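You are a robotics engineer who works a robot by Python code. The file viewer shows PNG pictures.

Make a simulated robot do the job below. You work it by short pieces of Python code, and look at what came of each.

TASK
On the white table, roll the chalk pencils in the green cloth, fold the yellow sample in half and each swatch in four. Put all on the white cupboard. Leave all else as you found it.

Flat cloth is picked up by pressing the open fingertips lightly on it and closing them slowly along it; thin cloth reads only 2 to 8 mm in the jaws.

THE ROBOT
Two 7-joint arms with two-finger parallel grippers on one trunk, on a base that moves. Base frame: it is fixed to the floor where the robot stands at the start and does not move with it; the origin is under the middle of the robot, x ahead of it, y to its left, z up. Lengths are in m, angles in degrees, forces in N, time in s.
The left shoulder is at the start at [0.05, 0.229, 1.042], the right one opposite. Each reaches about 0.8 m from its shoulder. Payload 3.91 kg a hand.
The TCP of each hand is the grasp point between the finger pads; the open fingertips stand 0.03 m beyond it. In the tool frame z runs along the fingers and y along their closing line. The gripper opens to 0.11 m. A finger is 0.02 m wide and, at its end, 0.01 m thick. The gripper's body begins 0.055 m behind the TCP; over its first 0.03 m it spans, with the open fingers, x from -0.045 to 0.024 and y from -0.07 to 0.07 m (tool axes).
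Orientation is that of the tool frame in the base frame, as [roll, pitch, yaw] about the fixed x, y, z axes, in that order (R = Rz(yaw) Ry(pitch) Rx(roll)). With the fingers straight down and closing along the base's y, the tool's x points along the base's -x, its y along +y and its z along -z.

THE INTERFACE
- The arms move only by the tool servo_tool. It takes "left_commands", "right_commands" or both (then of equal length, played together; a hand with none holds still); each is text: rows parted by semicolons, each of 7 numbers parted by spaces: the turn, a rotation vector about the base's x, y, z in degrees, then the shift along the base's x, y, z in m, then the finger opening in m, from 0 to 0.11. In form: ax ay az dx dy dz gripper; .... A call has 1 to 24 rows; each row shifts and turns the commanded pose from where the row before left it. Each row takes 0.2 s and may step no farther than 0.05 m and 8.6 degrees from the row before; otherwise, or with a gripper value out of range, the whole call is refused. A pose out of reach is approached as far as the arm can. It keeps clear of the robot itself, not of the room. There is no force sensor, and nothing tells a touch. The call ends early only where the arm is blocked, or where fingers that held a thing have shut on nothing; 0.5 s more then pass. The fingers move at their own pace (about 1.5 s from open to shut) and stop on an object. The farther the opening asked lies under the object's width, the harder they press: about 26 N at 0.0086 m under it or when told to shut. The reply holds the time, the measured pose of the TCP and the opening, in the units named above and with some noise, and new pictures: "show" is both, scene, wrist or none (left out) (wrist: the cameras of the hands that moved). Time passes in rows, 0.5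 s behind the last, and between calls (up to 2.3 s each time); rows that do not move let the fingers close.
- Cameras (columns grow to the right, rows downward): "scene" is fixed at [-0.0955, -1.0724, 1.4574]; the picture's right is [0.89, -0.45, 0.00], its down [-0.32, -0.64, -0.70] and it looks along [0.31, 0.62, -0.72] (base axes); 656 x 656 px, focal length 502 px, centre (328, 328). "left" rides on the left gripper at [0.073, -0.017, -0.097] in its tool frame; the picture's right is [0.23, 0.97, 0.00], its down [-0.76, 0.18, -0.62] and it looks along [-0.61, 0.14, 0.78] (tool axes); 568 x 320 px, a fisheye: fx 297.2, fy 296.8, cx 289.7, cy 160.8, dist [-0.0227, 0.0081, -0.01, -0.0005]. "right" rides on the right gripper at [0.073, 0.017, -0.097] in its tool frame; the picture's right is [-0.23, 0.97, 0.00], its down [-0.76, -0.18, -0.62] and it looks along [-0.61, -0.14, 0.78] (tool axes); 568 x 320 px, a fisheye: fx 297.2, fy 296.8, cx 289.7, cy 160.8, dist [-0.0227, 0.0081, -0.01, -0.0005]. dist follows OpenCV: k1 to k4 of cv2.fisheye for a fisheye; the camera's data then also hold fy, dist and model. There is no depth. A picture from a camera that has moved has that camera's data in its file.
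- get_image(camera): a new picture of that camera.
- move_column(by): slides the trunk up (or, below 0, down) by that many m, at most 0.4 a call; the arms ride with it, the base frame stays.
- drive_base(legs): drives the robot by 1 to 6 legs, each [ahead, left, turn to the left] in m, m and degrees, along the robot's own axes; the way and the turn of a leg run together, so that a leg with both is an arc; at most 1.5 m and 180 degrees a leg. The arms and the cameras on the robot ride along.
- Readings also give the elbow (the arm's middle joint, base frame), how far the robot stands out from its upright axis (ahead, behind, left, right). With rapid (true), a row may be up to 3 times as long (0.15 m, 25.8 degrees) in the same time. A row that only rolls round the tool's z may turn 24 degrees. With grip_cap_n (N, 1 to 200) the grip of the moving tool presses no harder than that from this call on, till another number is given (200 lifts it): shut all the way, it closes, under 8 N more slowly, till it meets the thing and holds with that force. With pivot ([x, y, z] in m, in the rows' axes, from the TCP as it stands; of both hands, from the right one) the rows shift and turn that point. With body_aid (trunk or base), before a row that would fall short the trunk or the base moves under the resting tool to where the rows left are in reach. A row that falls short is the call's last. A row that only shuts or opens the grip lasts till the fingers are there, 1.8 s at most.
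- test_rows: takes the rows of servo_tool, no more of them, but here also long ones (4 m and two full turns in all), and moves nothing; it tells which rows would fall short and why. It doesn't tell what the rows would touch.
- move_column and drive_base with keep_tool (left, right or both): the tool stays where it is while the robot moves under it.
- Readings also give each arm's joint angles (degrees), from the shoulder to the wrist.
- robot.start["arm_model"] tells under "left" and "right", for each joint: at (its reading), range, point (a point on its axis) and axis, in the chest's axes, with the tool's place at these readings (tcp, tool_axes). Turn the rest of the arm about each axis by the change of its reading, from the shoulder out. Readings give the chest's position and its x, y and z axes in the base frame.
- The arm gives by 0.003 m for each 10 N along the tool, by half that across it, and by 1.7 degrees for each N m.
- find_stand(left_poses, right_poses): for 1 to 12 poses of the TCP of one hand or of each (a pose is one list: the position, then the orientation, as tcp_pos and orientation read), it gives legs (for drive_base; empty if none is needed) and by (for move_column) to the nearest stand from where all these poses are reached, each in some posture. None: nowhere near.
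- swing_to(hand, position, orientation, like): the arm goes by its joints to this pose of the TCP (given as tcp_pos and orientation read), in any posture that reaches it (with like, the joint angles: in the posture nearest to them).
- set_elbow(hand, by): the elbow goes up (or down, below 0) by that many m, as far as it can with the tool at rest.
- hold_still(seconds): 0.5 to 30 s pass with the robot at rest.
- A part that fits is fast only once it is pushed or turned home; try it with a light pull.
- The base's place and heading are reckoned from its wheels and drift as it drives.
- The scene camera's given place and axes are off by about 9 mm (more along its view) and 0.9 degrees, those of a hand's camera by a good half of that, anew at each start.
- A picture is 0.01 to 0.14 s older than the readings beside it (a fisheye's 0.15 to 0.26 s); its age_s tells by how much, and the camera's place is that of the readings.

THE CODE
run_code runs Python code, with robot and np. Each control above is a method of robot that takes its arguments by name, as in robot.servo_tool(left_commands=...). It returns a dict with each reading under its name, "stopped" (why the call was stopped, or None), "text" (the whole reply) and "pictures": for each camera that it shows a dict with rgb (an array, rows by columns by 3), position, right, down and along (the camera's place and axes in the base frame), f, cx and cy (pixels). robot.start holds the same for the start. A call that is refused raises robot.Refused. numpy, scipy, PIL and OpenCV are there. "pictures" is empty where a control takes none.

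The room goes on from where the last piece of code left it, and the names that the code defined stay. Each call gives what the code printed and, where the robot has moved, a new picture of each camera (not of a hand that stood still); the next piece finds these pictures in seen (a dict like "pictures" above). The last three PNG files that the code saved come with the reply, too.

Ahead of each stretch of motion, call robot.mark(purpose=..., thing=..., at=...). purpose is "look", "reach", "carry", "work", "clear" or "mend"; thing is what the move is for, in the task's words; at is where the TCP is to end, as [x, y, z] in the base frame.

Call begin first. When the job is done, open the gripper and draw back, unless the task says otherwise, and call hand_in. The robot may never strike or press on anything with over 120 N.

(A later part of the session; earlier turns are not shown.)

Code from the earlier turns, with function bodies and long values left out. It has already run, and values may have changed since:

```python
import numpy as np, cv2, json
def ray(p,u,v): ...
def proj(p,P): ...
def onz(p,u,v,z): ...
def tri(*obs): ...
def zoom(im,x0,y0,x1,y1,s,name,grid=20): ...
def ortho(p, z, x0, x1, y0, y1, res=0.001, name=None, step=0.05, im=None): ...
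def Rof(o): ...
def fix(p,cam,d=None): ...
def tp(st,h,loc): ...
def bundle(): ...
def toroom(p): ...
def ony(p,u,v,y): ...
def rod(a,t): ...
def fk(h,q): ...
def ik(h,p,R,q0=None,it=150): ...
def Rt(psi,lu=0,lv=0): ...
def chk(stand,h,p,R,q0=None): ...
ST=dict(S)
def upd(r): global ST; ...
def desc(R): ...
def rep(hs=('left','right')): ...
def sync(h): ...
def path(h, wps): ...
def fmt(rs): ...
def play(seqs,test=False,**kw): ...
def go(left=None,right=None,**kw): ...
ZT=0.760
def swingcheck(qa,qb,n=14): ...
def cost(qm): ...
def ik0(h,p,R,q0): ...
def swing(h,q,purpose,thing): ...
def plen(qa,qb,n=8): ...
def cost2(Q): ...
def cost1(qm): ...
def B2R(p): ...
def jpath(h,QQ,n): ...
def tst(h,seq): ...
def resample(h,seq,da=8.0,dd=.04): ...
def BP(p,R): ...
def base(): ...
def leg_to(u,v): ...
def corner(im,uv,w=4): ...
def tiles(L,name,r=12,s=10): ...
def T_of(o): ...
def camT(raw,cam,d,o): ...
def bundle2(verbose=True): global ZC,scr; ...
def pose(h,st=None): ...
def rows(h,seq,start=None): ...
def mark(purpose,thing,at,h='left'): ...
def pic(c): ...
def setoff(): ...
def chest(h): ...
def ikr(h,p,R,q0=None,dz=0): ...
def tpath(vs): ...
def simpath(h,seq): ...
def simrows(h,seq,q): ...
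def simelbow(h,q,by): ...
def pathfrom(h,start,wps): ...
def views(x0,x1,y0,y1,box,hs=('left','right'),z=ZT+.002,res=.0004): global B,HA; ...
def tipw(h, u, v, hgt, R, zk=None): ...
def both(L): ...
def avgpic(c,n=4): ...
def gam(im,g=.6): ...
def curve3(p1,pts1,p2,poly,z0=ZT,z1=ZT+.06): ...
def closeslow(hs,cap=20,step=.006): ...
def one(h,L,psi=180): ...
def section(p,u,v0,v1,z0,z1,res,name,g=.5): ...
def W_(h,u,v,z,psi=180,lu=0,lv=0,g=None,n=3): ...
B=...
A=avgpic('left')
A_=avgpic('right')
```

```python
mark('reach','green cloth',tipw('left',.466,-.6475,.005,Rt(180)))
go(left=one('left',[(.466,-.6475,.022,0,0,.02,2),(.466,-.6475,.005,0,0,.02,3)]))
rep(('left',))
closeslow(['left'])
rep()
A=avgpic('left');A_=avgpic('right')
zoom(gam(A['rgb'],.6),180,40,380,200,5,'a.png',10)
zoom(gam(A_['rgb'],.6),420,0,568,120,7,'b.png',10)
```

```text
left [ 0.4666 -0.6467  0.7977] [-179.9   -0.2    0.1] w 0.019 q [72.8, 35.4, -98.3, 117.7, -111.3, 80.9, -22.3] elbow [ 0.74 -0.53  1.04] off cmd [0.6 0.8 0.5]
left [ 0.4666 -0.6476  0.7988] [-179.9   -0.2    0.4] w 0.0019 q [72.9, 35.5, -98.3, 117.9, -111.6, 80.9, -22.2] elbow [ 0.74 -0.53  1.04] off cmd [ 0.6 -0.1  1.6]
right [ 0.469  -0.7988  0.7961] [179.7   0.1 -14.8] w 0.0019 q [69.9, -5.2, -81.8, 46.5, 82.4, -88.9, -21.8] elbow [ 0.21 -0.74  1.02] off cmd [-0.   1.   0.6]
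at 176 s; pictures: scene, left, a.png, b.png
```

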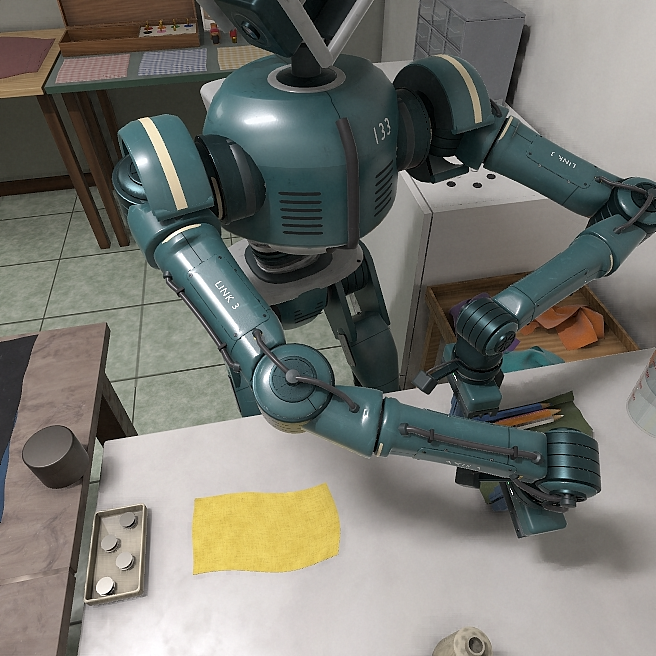

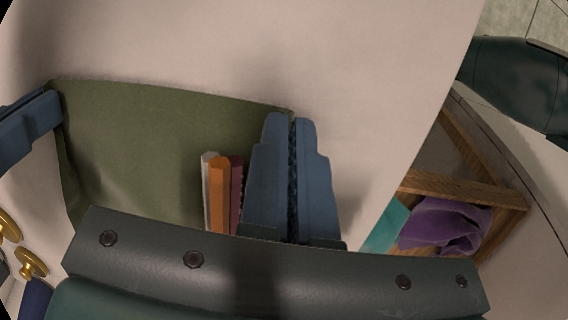

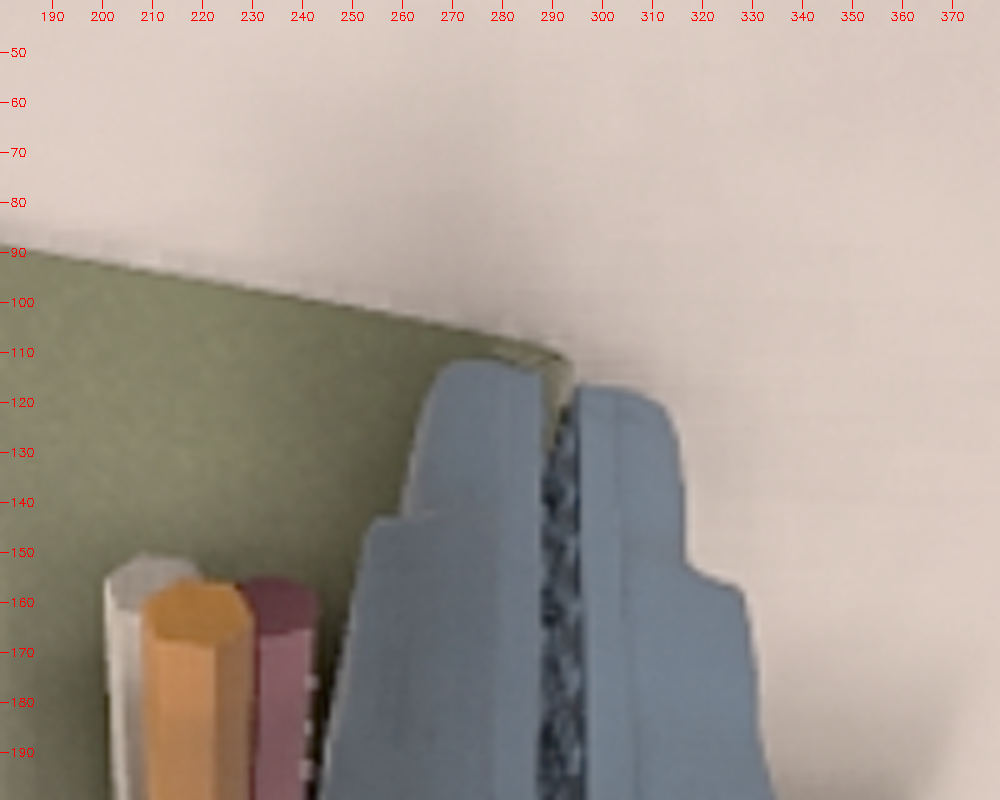

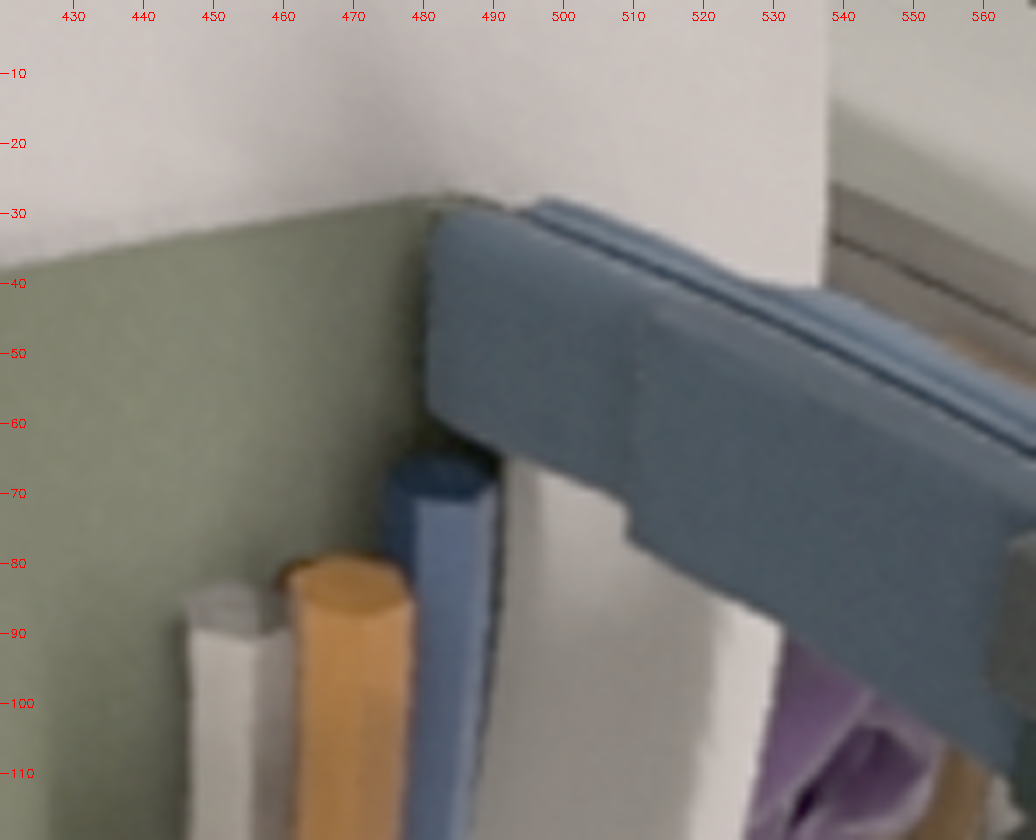

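```python
mark('work','green cloth',tipw('left',.466,-.633,.016,Rt(180)))
go(left=one('left',[(.466,-.643,.014,0,0,None,2),(.466,-.633,.016,0,0,None,3)]),right=one('right',[(.469,-.795,.008,0,-15,None,2),(.469,-.801,.008,0,-15,None,3)]))
rep()
A=avgpic('left');A_=avgpic('right')
zoom(gam(A['rgb'],.6),0,40,380,260,3,'a.png',20)
zoom(gam(A_['rgb'],.6),260,0,568,200,4,'b.png',20)
```

```text
left [ 0.466  -0.632   0.8088] [-179.9   -0.2    0.3] w 0.0011 q [73.4, 36.9, -98.0, 121.9, -111.3, 82.3, -20.0] elbow [ 0.75 -0.52  1.05] off cmd [0.  1.  0.6]
right [ 0.4689 -0.809   0.7961] [179.8   0.2 -14.6] w 0.0019 q [70.4, -6.5, -81.5, 42.7, 82.3, -88.9, -24.3] elbow [ 0.21 -0.73  1.02] off cmd [-0.1 -0.3  0.6]
at 178 s; pictures: scene, right, left, a.png, b.png
```

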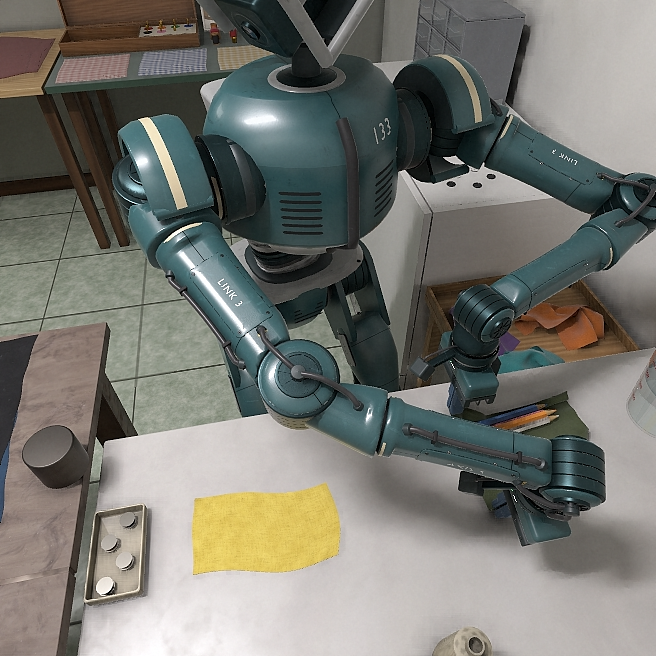

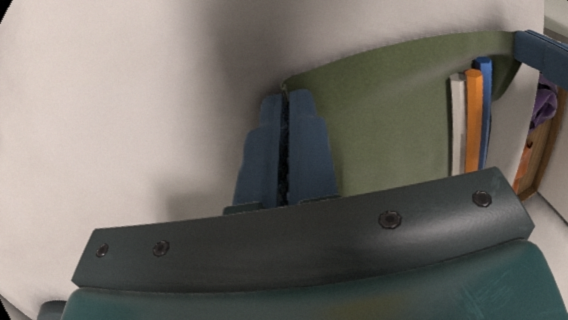

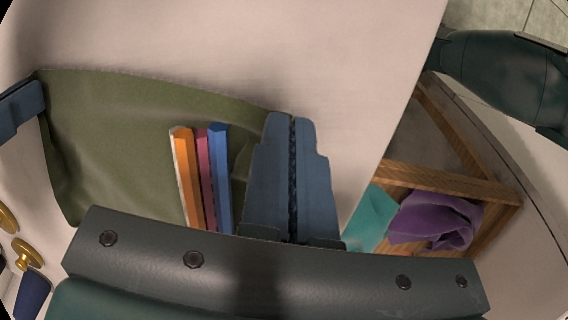

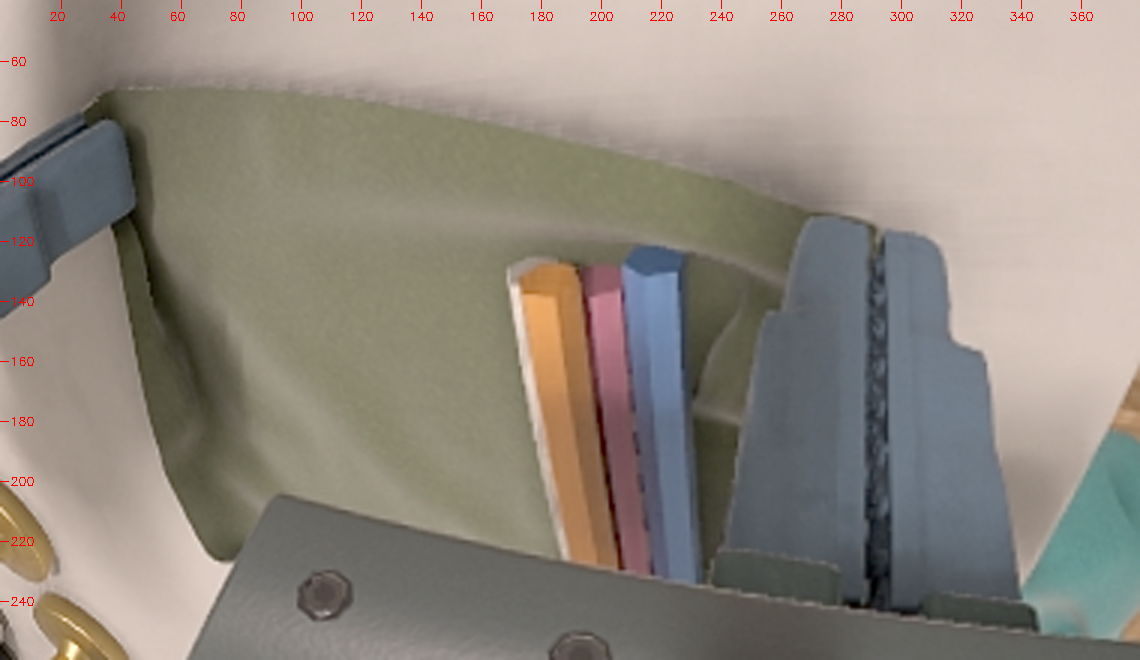

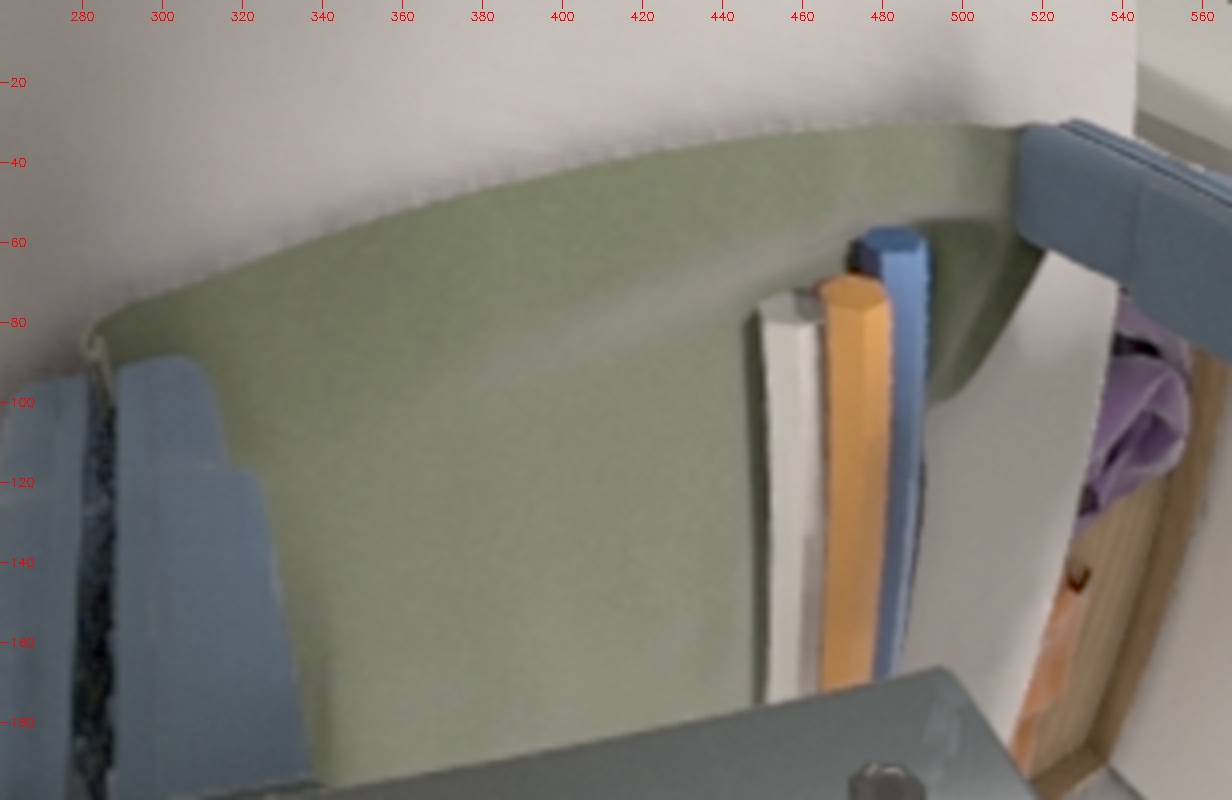

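```python
L=one('left',[(.316,-.6525,.012,0,0,None,9),(.316,-.6535,.004,0,0,None,2)])
R_=one('right',[(.319,-.819,.008,0,-3,None,9),(.319,-.819,.004,0,0,None,2)])
go(left=L,right=R_,test=True)
```

```text
every row is in reach
at 178 s; pictures: scene
```

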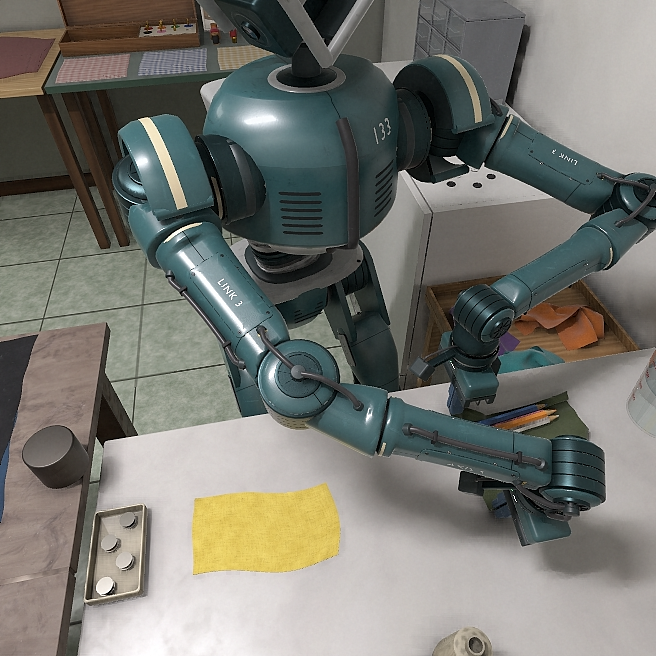

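```python
mark('carry','green cloth with chalk pencils',L[-1][0])
go(left=L,right=R_)
rep()
views(0.25,0.80,-0.95,-0.55,(350,360,620,560),res=.0005)
```

```text
left [ 0.3164 -0.652   0.7966] [-179.9    0.1    0.1] w 0.0011 q [70.2, 8.2, -97.9, 106.2, -111.9, 85.4, -7.1] elbow [ 0.62 -0.61  1.02] off cmd [0.4 1.5 0.4]
right [ 0.3186 -0.8188  0.793 ] [179.9   0.1   0.2] w 0.0019 q [68.8, 27.1, -86.9, 90.0, 70.9, -83.5, -9.0] elbow [ 0.04 -0.77  1.02] off cmd [-0.4  0.2  0.5]
at 180 s; pictures: scene, right, left, a.png, b.png, c.png
```

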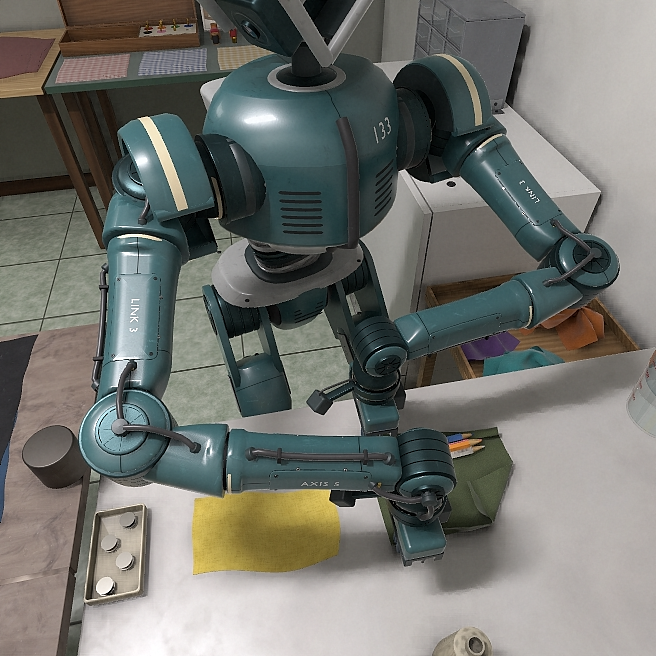

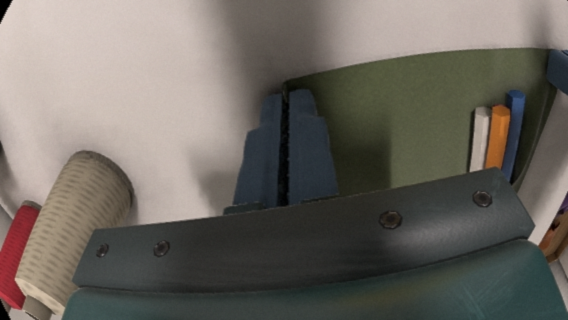

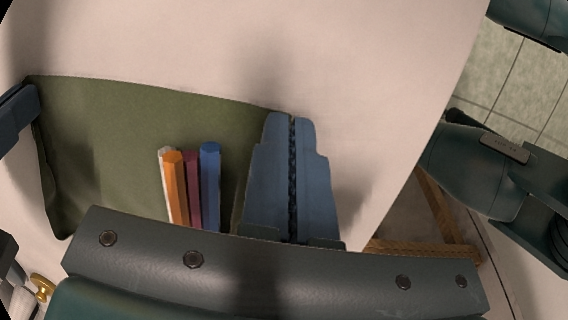

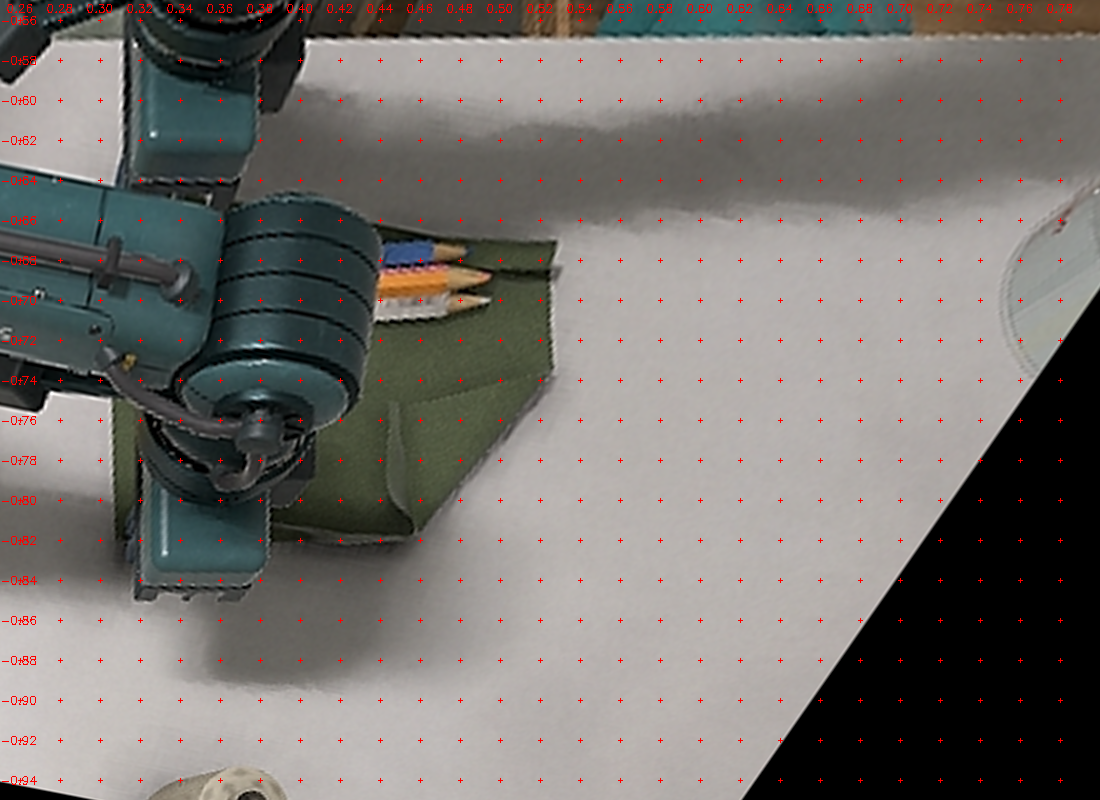

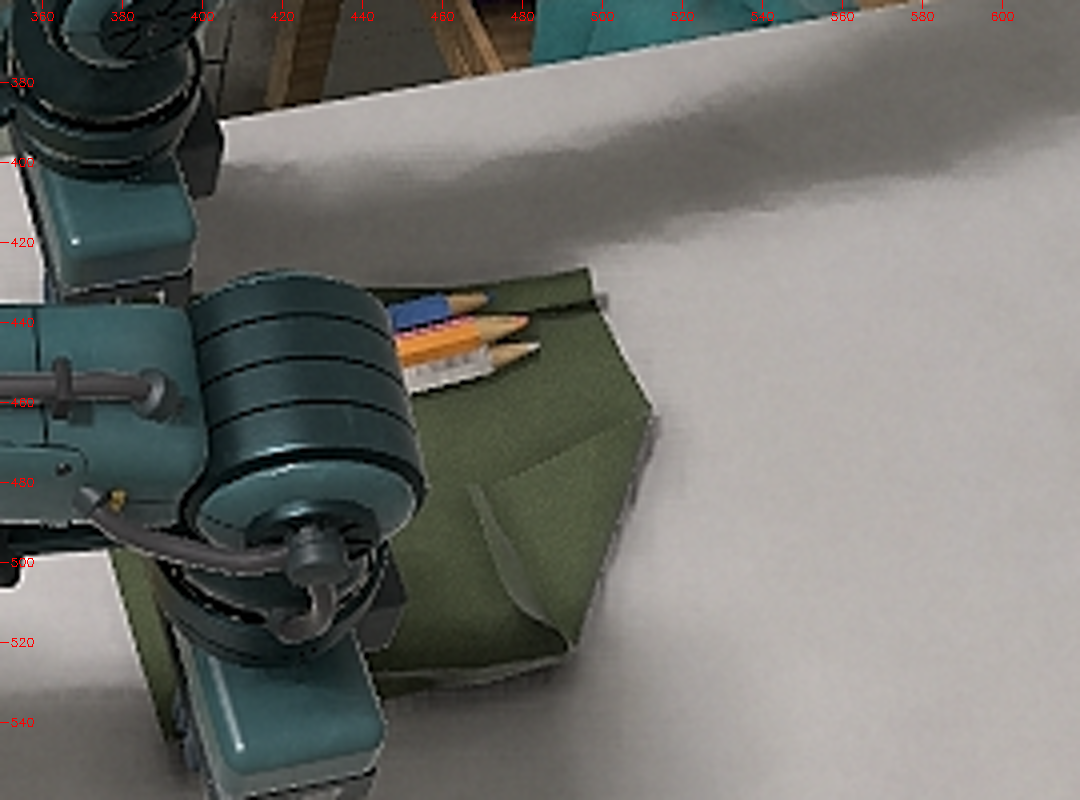

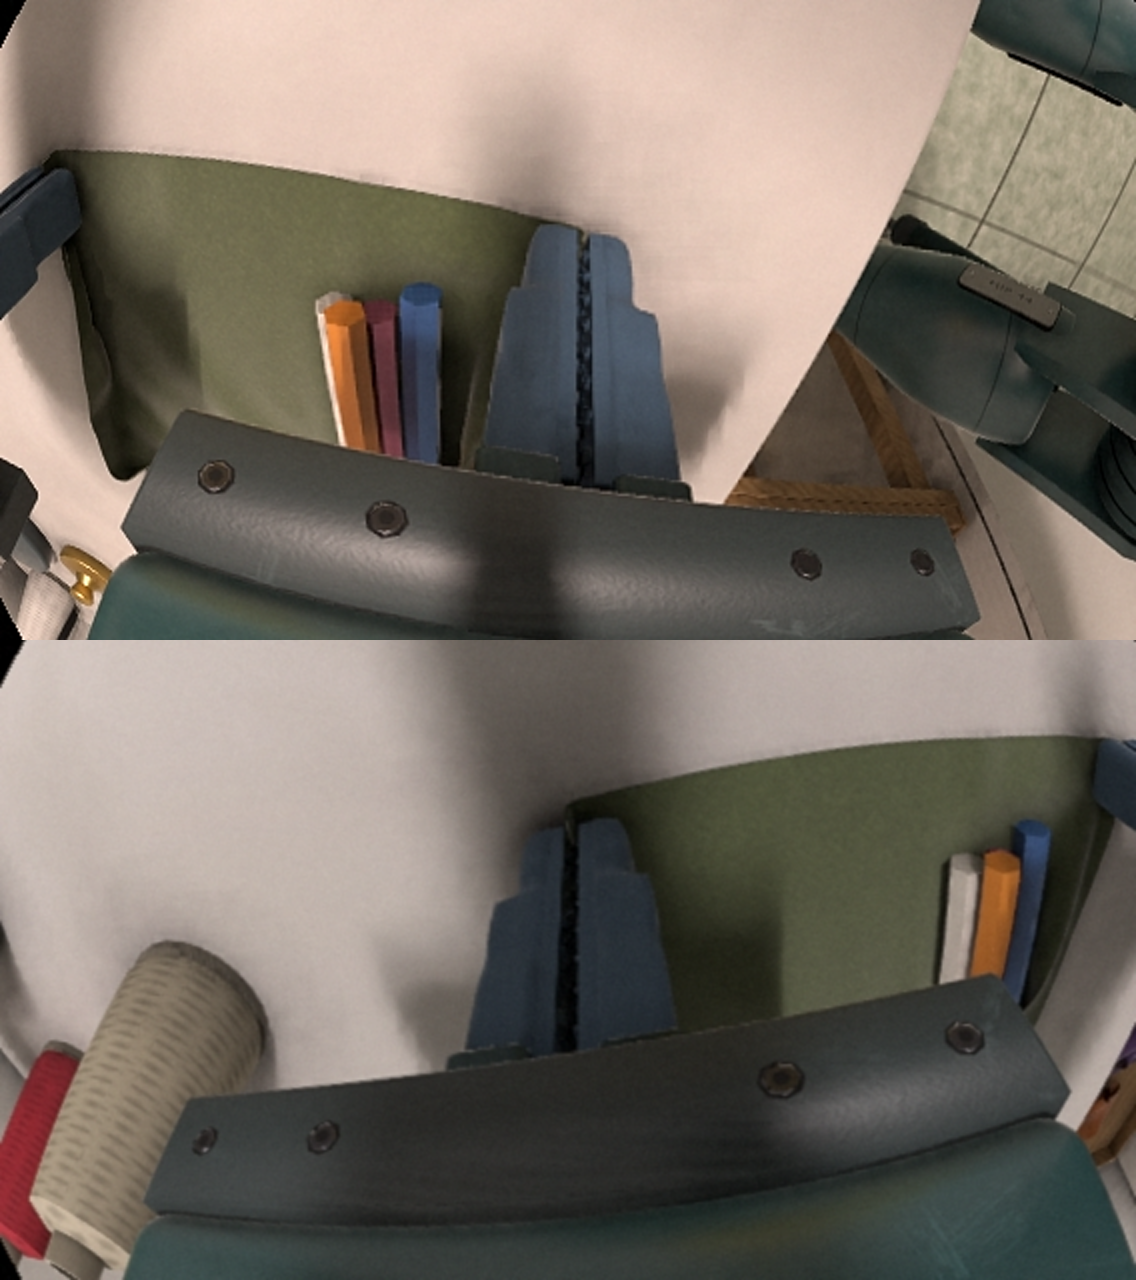

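```python
L=[W_('left',.316,-.6535,.004,g=.016,n=1),W_('left',.318,-.652,.03,g=.016,n=2),W_('left',.40,-.61,.055,g=.02,n=4),W_('left',.50,-.60,.05,g=.02,n=7)]
R_=[W_('right',.319,-.819,.004,g=.016,n=1),W_('right',.321,-.82,.03,g=.016,n=2),W_('right',.38,-.81,.05,psi=222,g=.02,n=5),W_('right',.447,-.772,.04,psi=280,g=.024,n=7)]
go(left=L,right=R_,test=True)
for h,w in(('left',L),('right',R_)):
    S=simrows(h,path(h,w),np.array(ST[h+'_joint angles']))
    for q,e,el in S[::3]+[S[-1]]: print(h,np.round(q),np.round(e,4),np.round(el,2))
print(robot.start['arm_model']['right'])
```

```text
every row is in reach
left [  70.    8.  -98.  106. -112.   85.   -7.] 0.0 [ 0.61 -0.6   1.02]
left [  73.   11.  -95.  111. -108.   89.   -6.] 0.0 [ 0.62 -0.6   1.03]
left [  75.   26.  -95.  126. -107.   89.   -7.] 0.0 [ 0.7  -0.56  1.05]
left [  75.   38.  -95.  130. -108.   87.  -14.] 0.0 [ 0.74 -0.51  1.06]
left [  76.   46.  -96.  131. -108.   85.  -21.] 0.0 [ 0.77 -0.47  1.07]
left [  76.   47.  -96.  131. -108.   84.  -22.] 0.0 [ 0.77 -0.47  1.07]
right [ 69.  27. -87.  90.  71. -83.  -9.] 0.0 [ 0.03 -0.75  1.02]
right [ 72.  26. -86.  91.  74. -86. -17.] 0.0 [ 0.03 -0.76  1.04]
right [ 75.  20. -87.  86.  76. -87. -40.] 0.0 [ 0.07 -0.76  1.05]
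right [ 76.  13. -89.  82.  77. -86. -62.] 0.0 [ 0.11 -0.76  1.05]
right [ 77.   7. -91.  78.  77. -85. -84.] 0.0 [ 0.14 -0.75  1.05]
right [  77.    5.  -92.   77.   78.  -84. -100.] 0.0 [ 0.15 -0.75  1.05]
{'at': [97.41, 32.66, 78.77, 114.29, 80.97, 93.98, 32.38], 'range': [[-66.0, 170.0], [-23.0, 147.0], [-147.0, 147.0], [2.0, 144.0], [-164.0, 164.0], [-115.0, 115.0], [-172.0, 172.0]], 'point': [[0.05, -0.1646, 0.0], [0.05, -0.229, 0.0], [0.1276, -0.2792, 0.0101], [0.2978, -0.4128, 0.0361], [0.2274, -0.4804, 0.0458], [0.0551, -0.5886, 0.0599], [0.0549, -0.5883, 0.0049]], 'axis': [[0.0, -1.0, 0.0], [0.1289, 0.0, -0.9917], [0.8348, -0.5397, 0.1085], [0.0222, -0.164, -0.9862], [-0.8448, -0.5306, 0.0692], [0.5315, -0.847, -0.0063], [-0.0032, 0.0055, -1.0]], 'slides': [False, False, False, False, False, False, False], 'tcp': [0.0544, -0.5876, -0.1301], 'tool_axes': [[-1.0, 0.0048, 0.0032], [0.0048, 1.0, 0.0054], [-0.0032, 0.0055, -1.0]]}
at 180 s; pictures: scene
```

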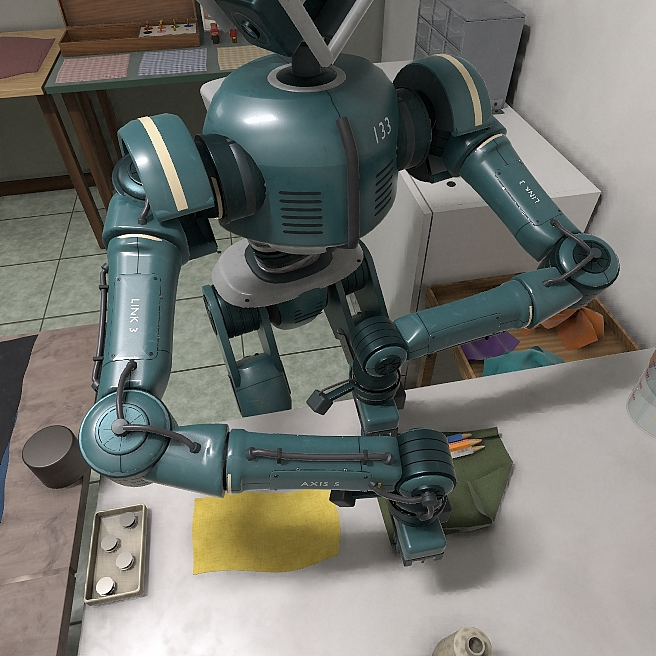

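```python
mark('reach','green cloth',R_[-1][0],'right')
go(left=L,right=R_)
rep()
views(0.25,0.65,-0.90,-0.60,(350,380,560,560),res=.0004)
```

```text
left [ 0.5002 -0.5996  0.8427] [-179.9   -0.1   -0. ] w 0.0194 q [75.7, 47.1, -95.2, 131.3, -107.8, 85.0, -21.9] elbow [ 0.78 -0.48  1.06] off cmd [0.2 0.4 0.5]
right [ 0.4465 -0.7717  0.8292] [-79.9   0.    0. ] w 0.0251 q [76.7, 5.3, -91.4, 77.3, 77.6, -84.5, -100.0] elbow [ 0.16 -0.77  1.05] off cmd [-0.5  0.3  0.7]
at 184 s; pictures: scene, right, left, a.png, b.png, c.png
```

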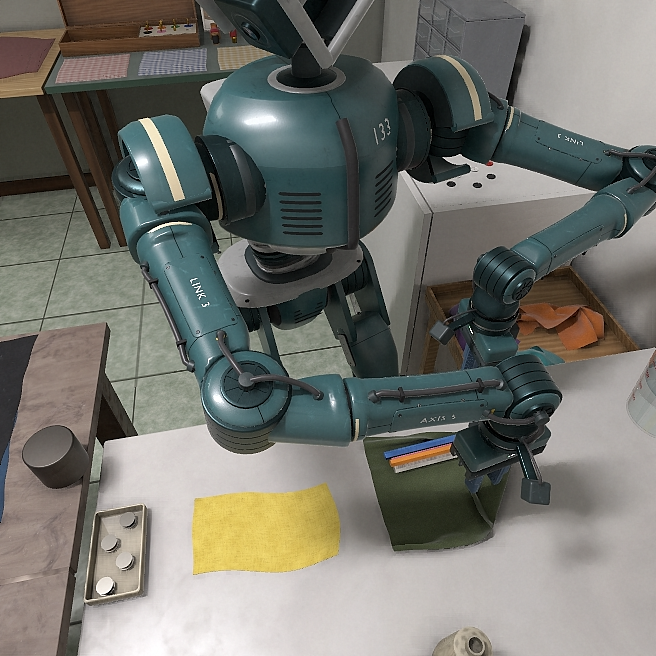

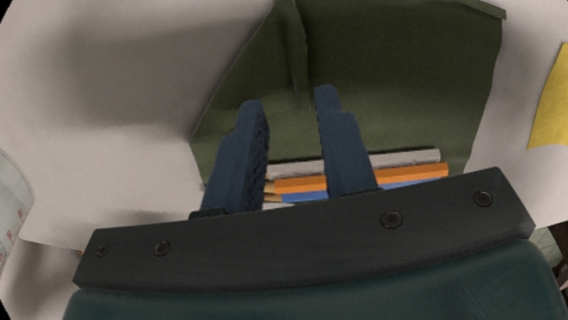

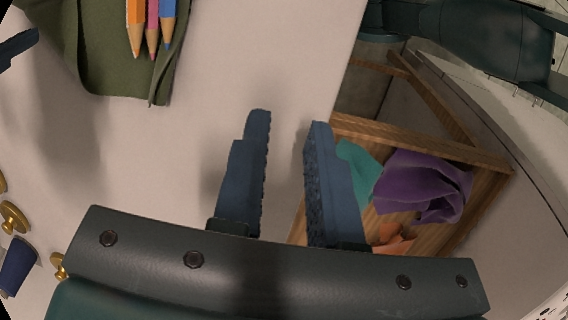

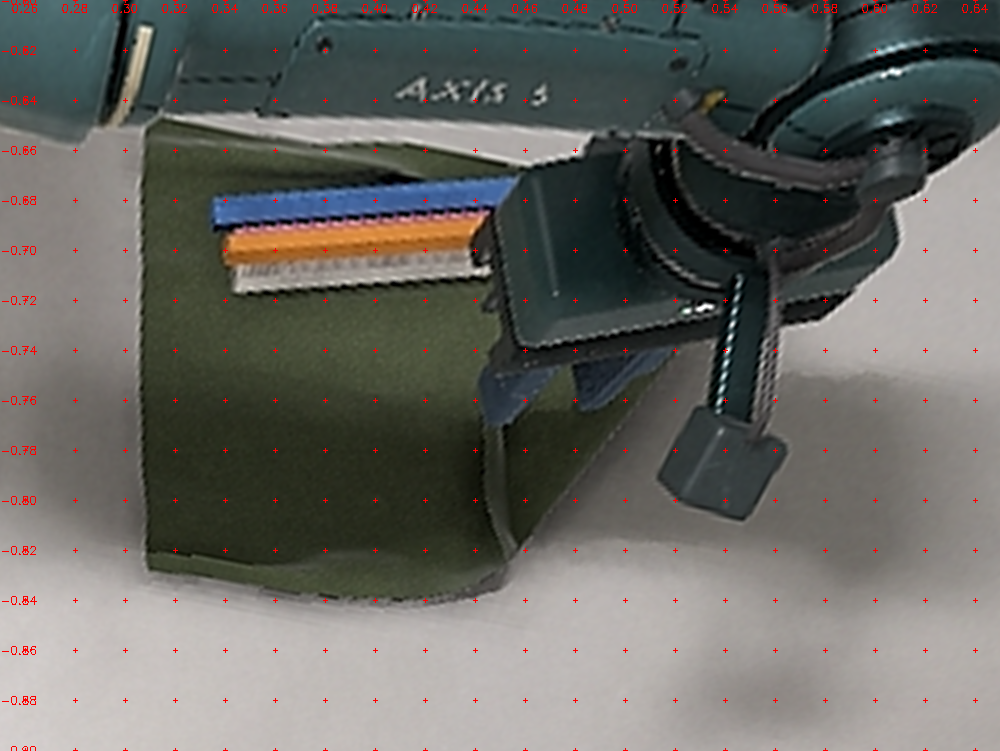

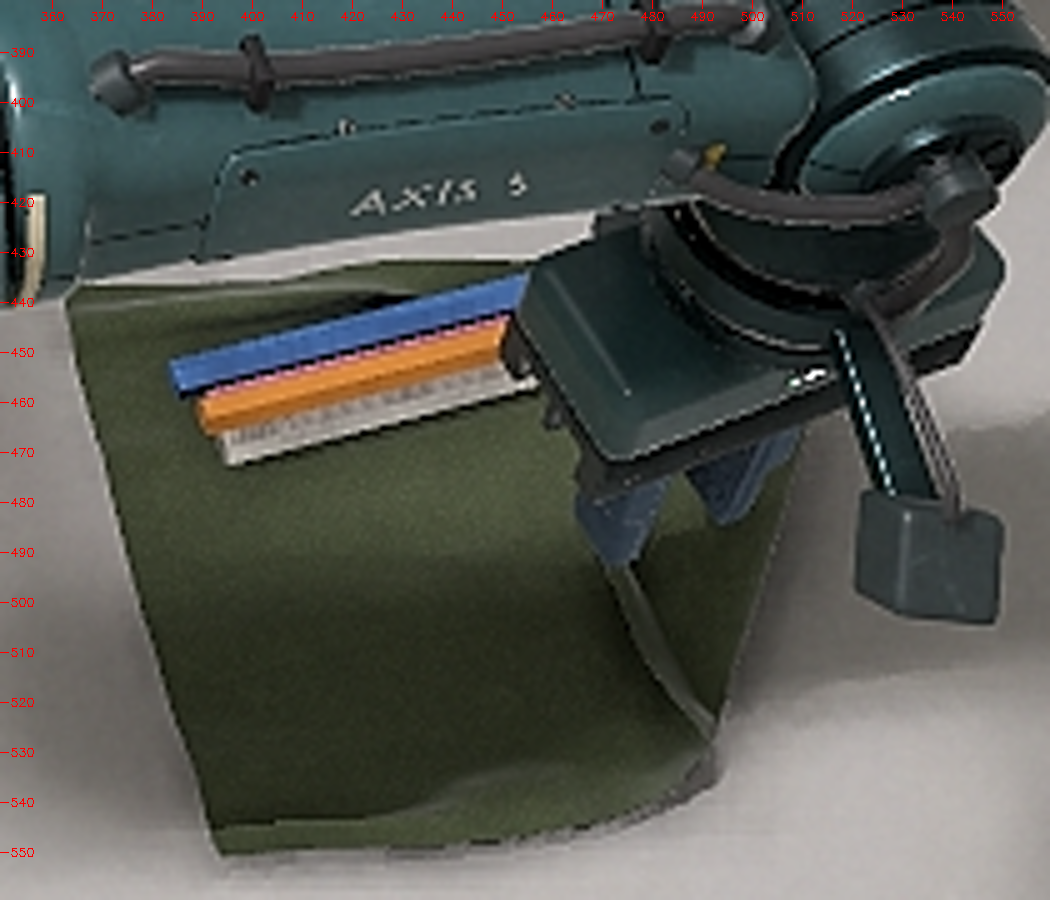

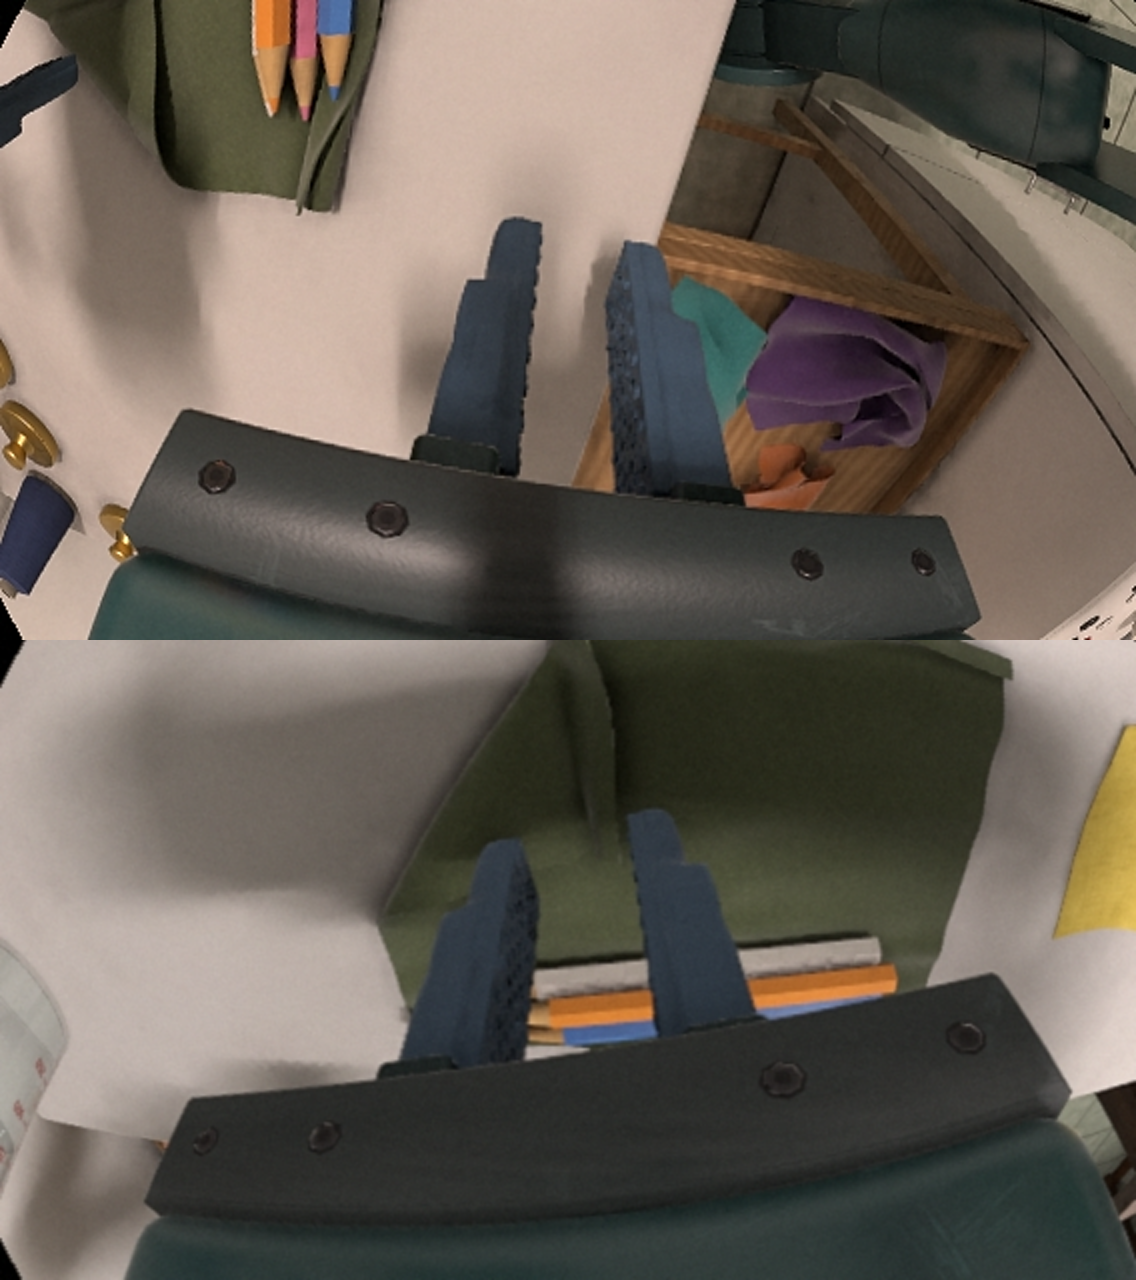

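```python
A_=avgpic('right',6);A=avgpic('left',4)
ortho(A_,ZT+.005,.39,.55,-.85,-.69,.00016,'a.png',.01,im=gam(A_['rgb'],.5))
zoom(gam(A_['rgb'],.5),180,0,360,160,6,'b.png',10)
zoom(gam(A['rgb'],.5),0,0,220,130,5,'c.png',10)
```

```text
at 184 s; pictures: a.png, b.png, c.png
```

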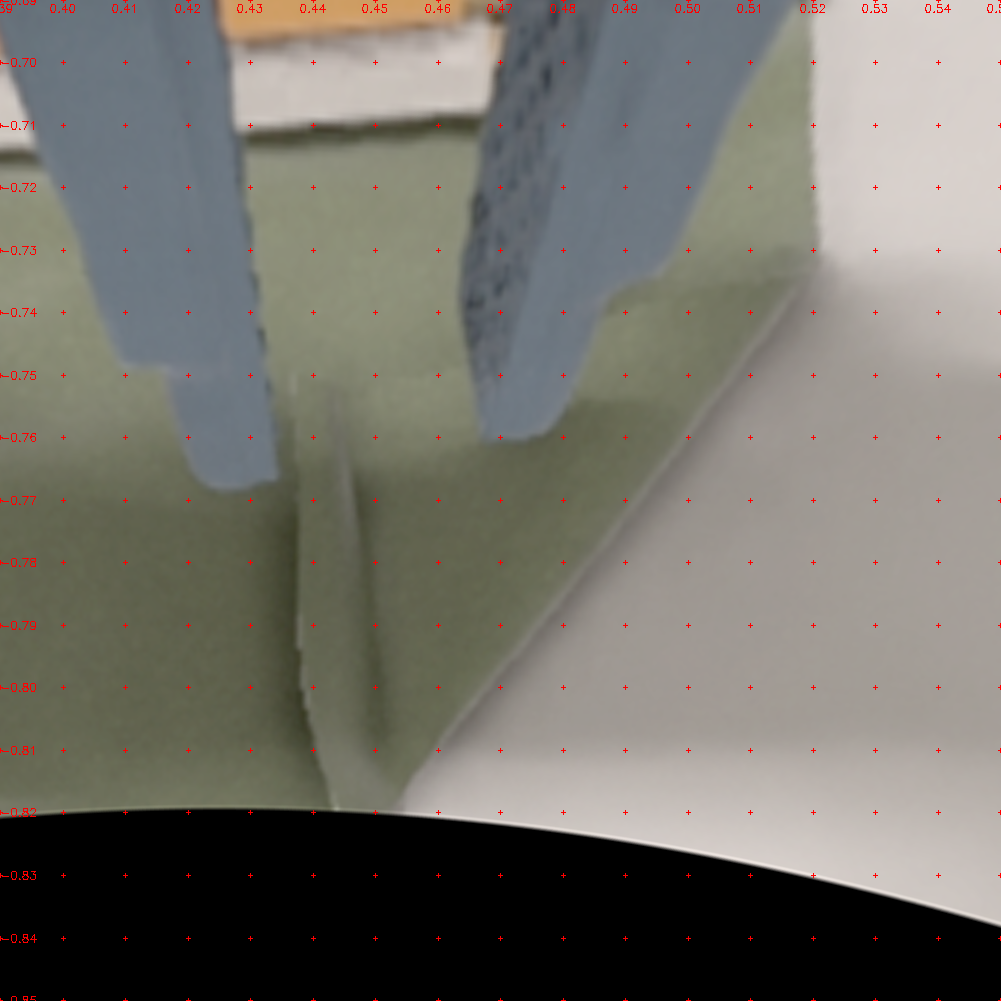

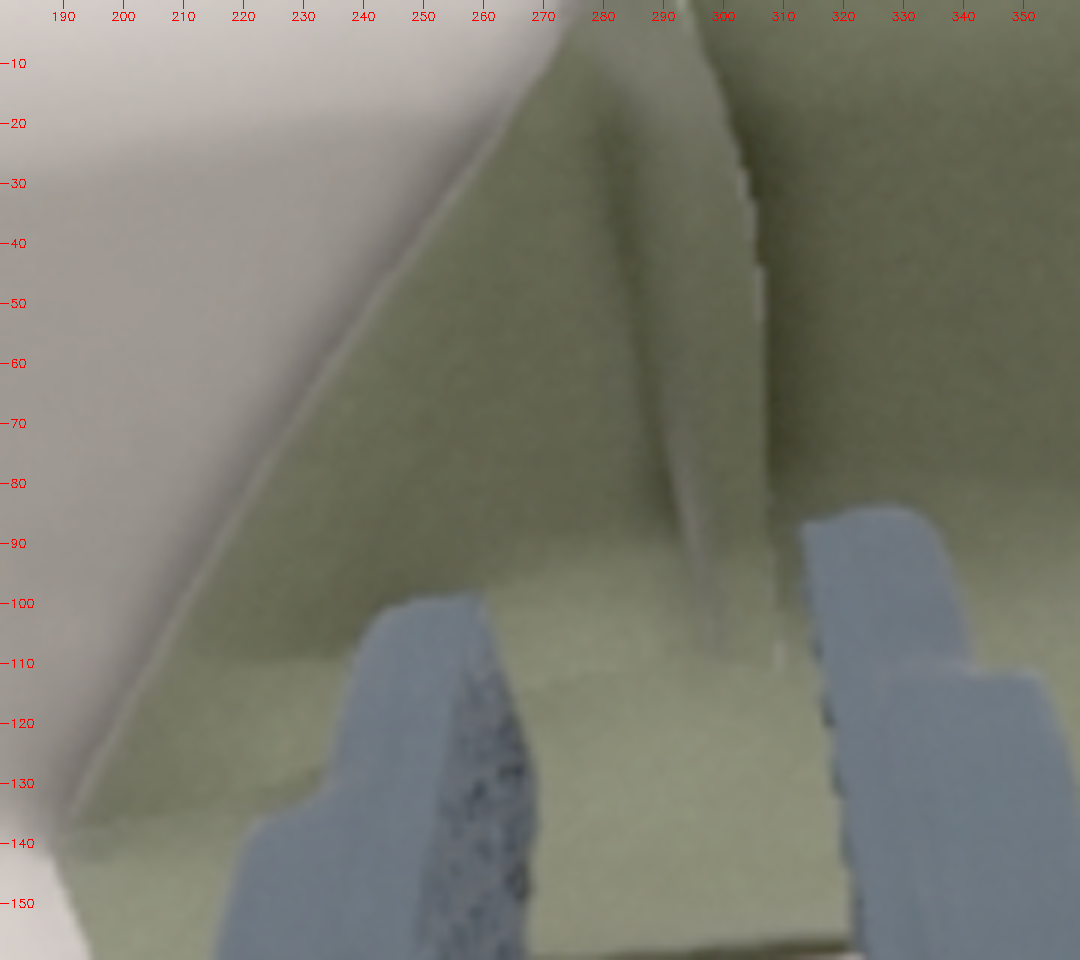

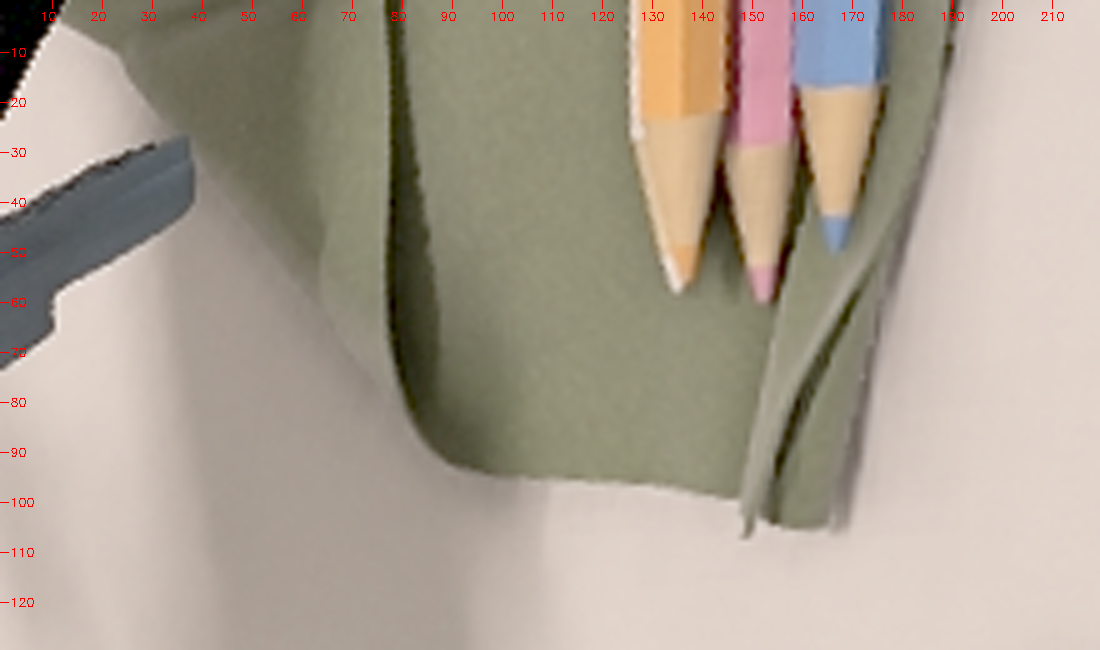

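```python
w=[W_('right',.4455,-.764,.015,psi=274,g=.024,n=2),W_('right',.4455,-.764,.003,psi=274,g=.024,n=3)]
mark('reach','green cloth',w[-1][0],'right')
go(right=w);rep(('right',))
closeslow(['right']);rep(('right',))
A_=avgpic('right',4)
zoom(gam(A_['rgb'],.5),160,0,420,200,4,'a.png',10)
```

```text
right [ 0.4455 -0.7636  0.7923] [-86.2  -0.4   0.1] w 0.0251 q [73.3, 5.0, -94.0, 76.5, 74.9, -80.6, -93.2] elbow [ 0.16 -0.76  1.03] off cmd [-0.   0.4  0.8]
right [ 0.4456 -0.7635  0.7922] [-86.1  -0.4   0.1] w 0.0015 q [73.3, 5.0, -94.0, 76.5, 74.8, -80.6, -93.2] elbow [ 0.16 -0.76  1.03] off cmd [0.1 0.5 0.7]
at 187 s; pictures: scene, right, a.png
```

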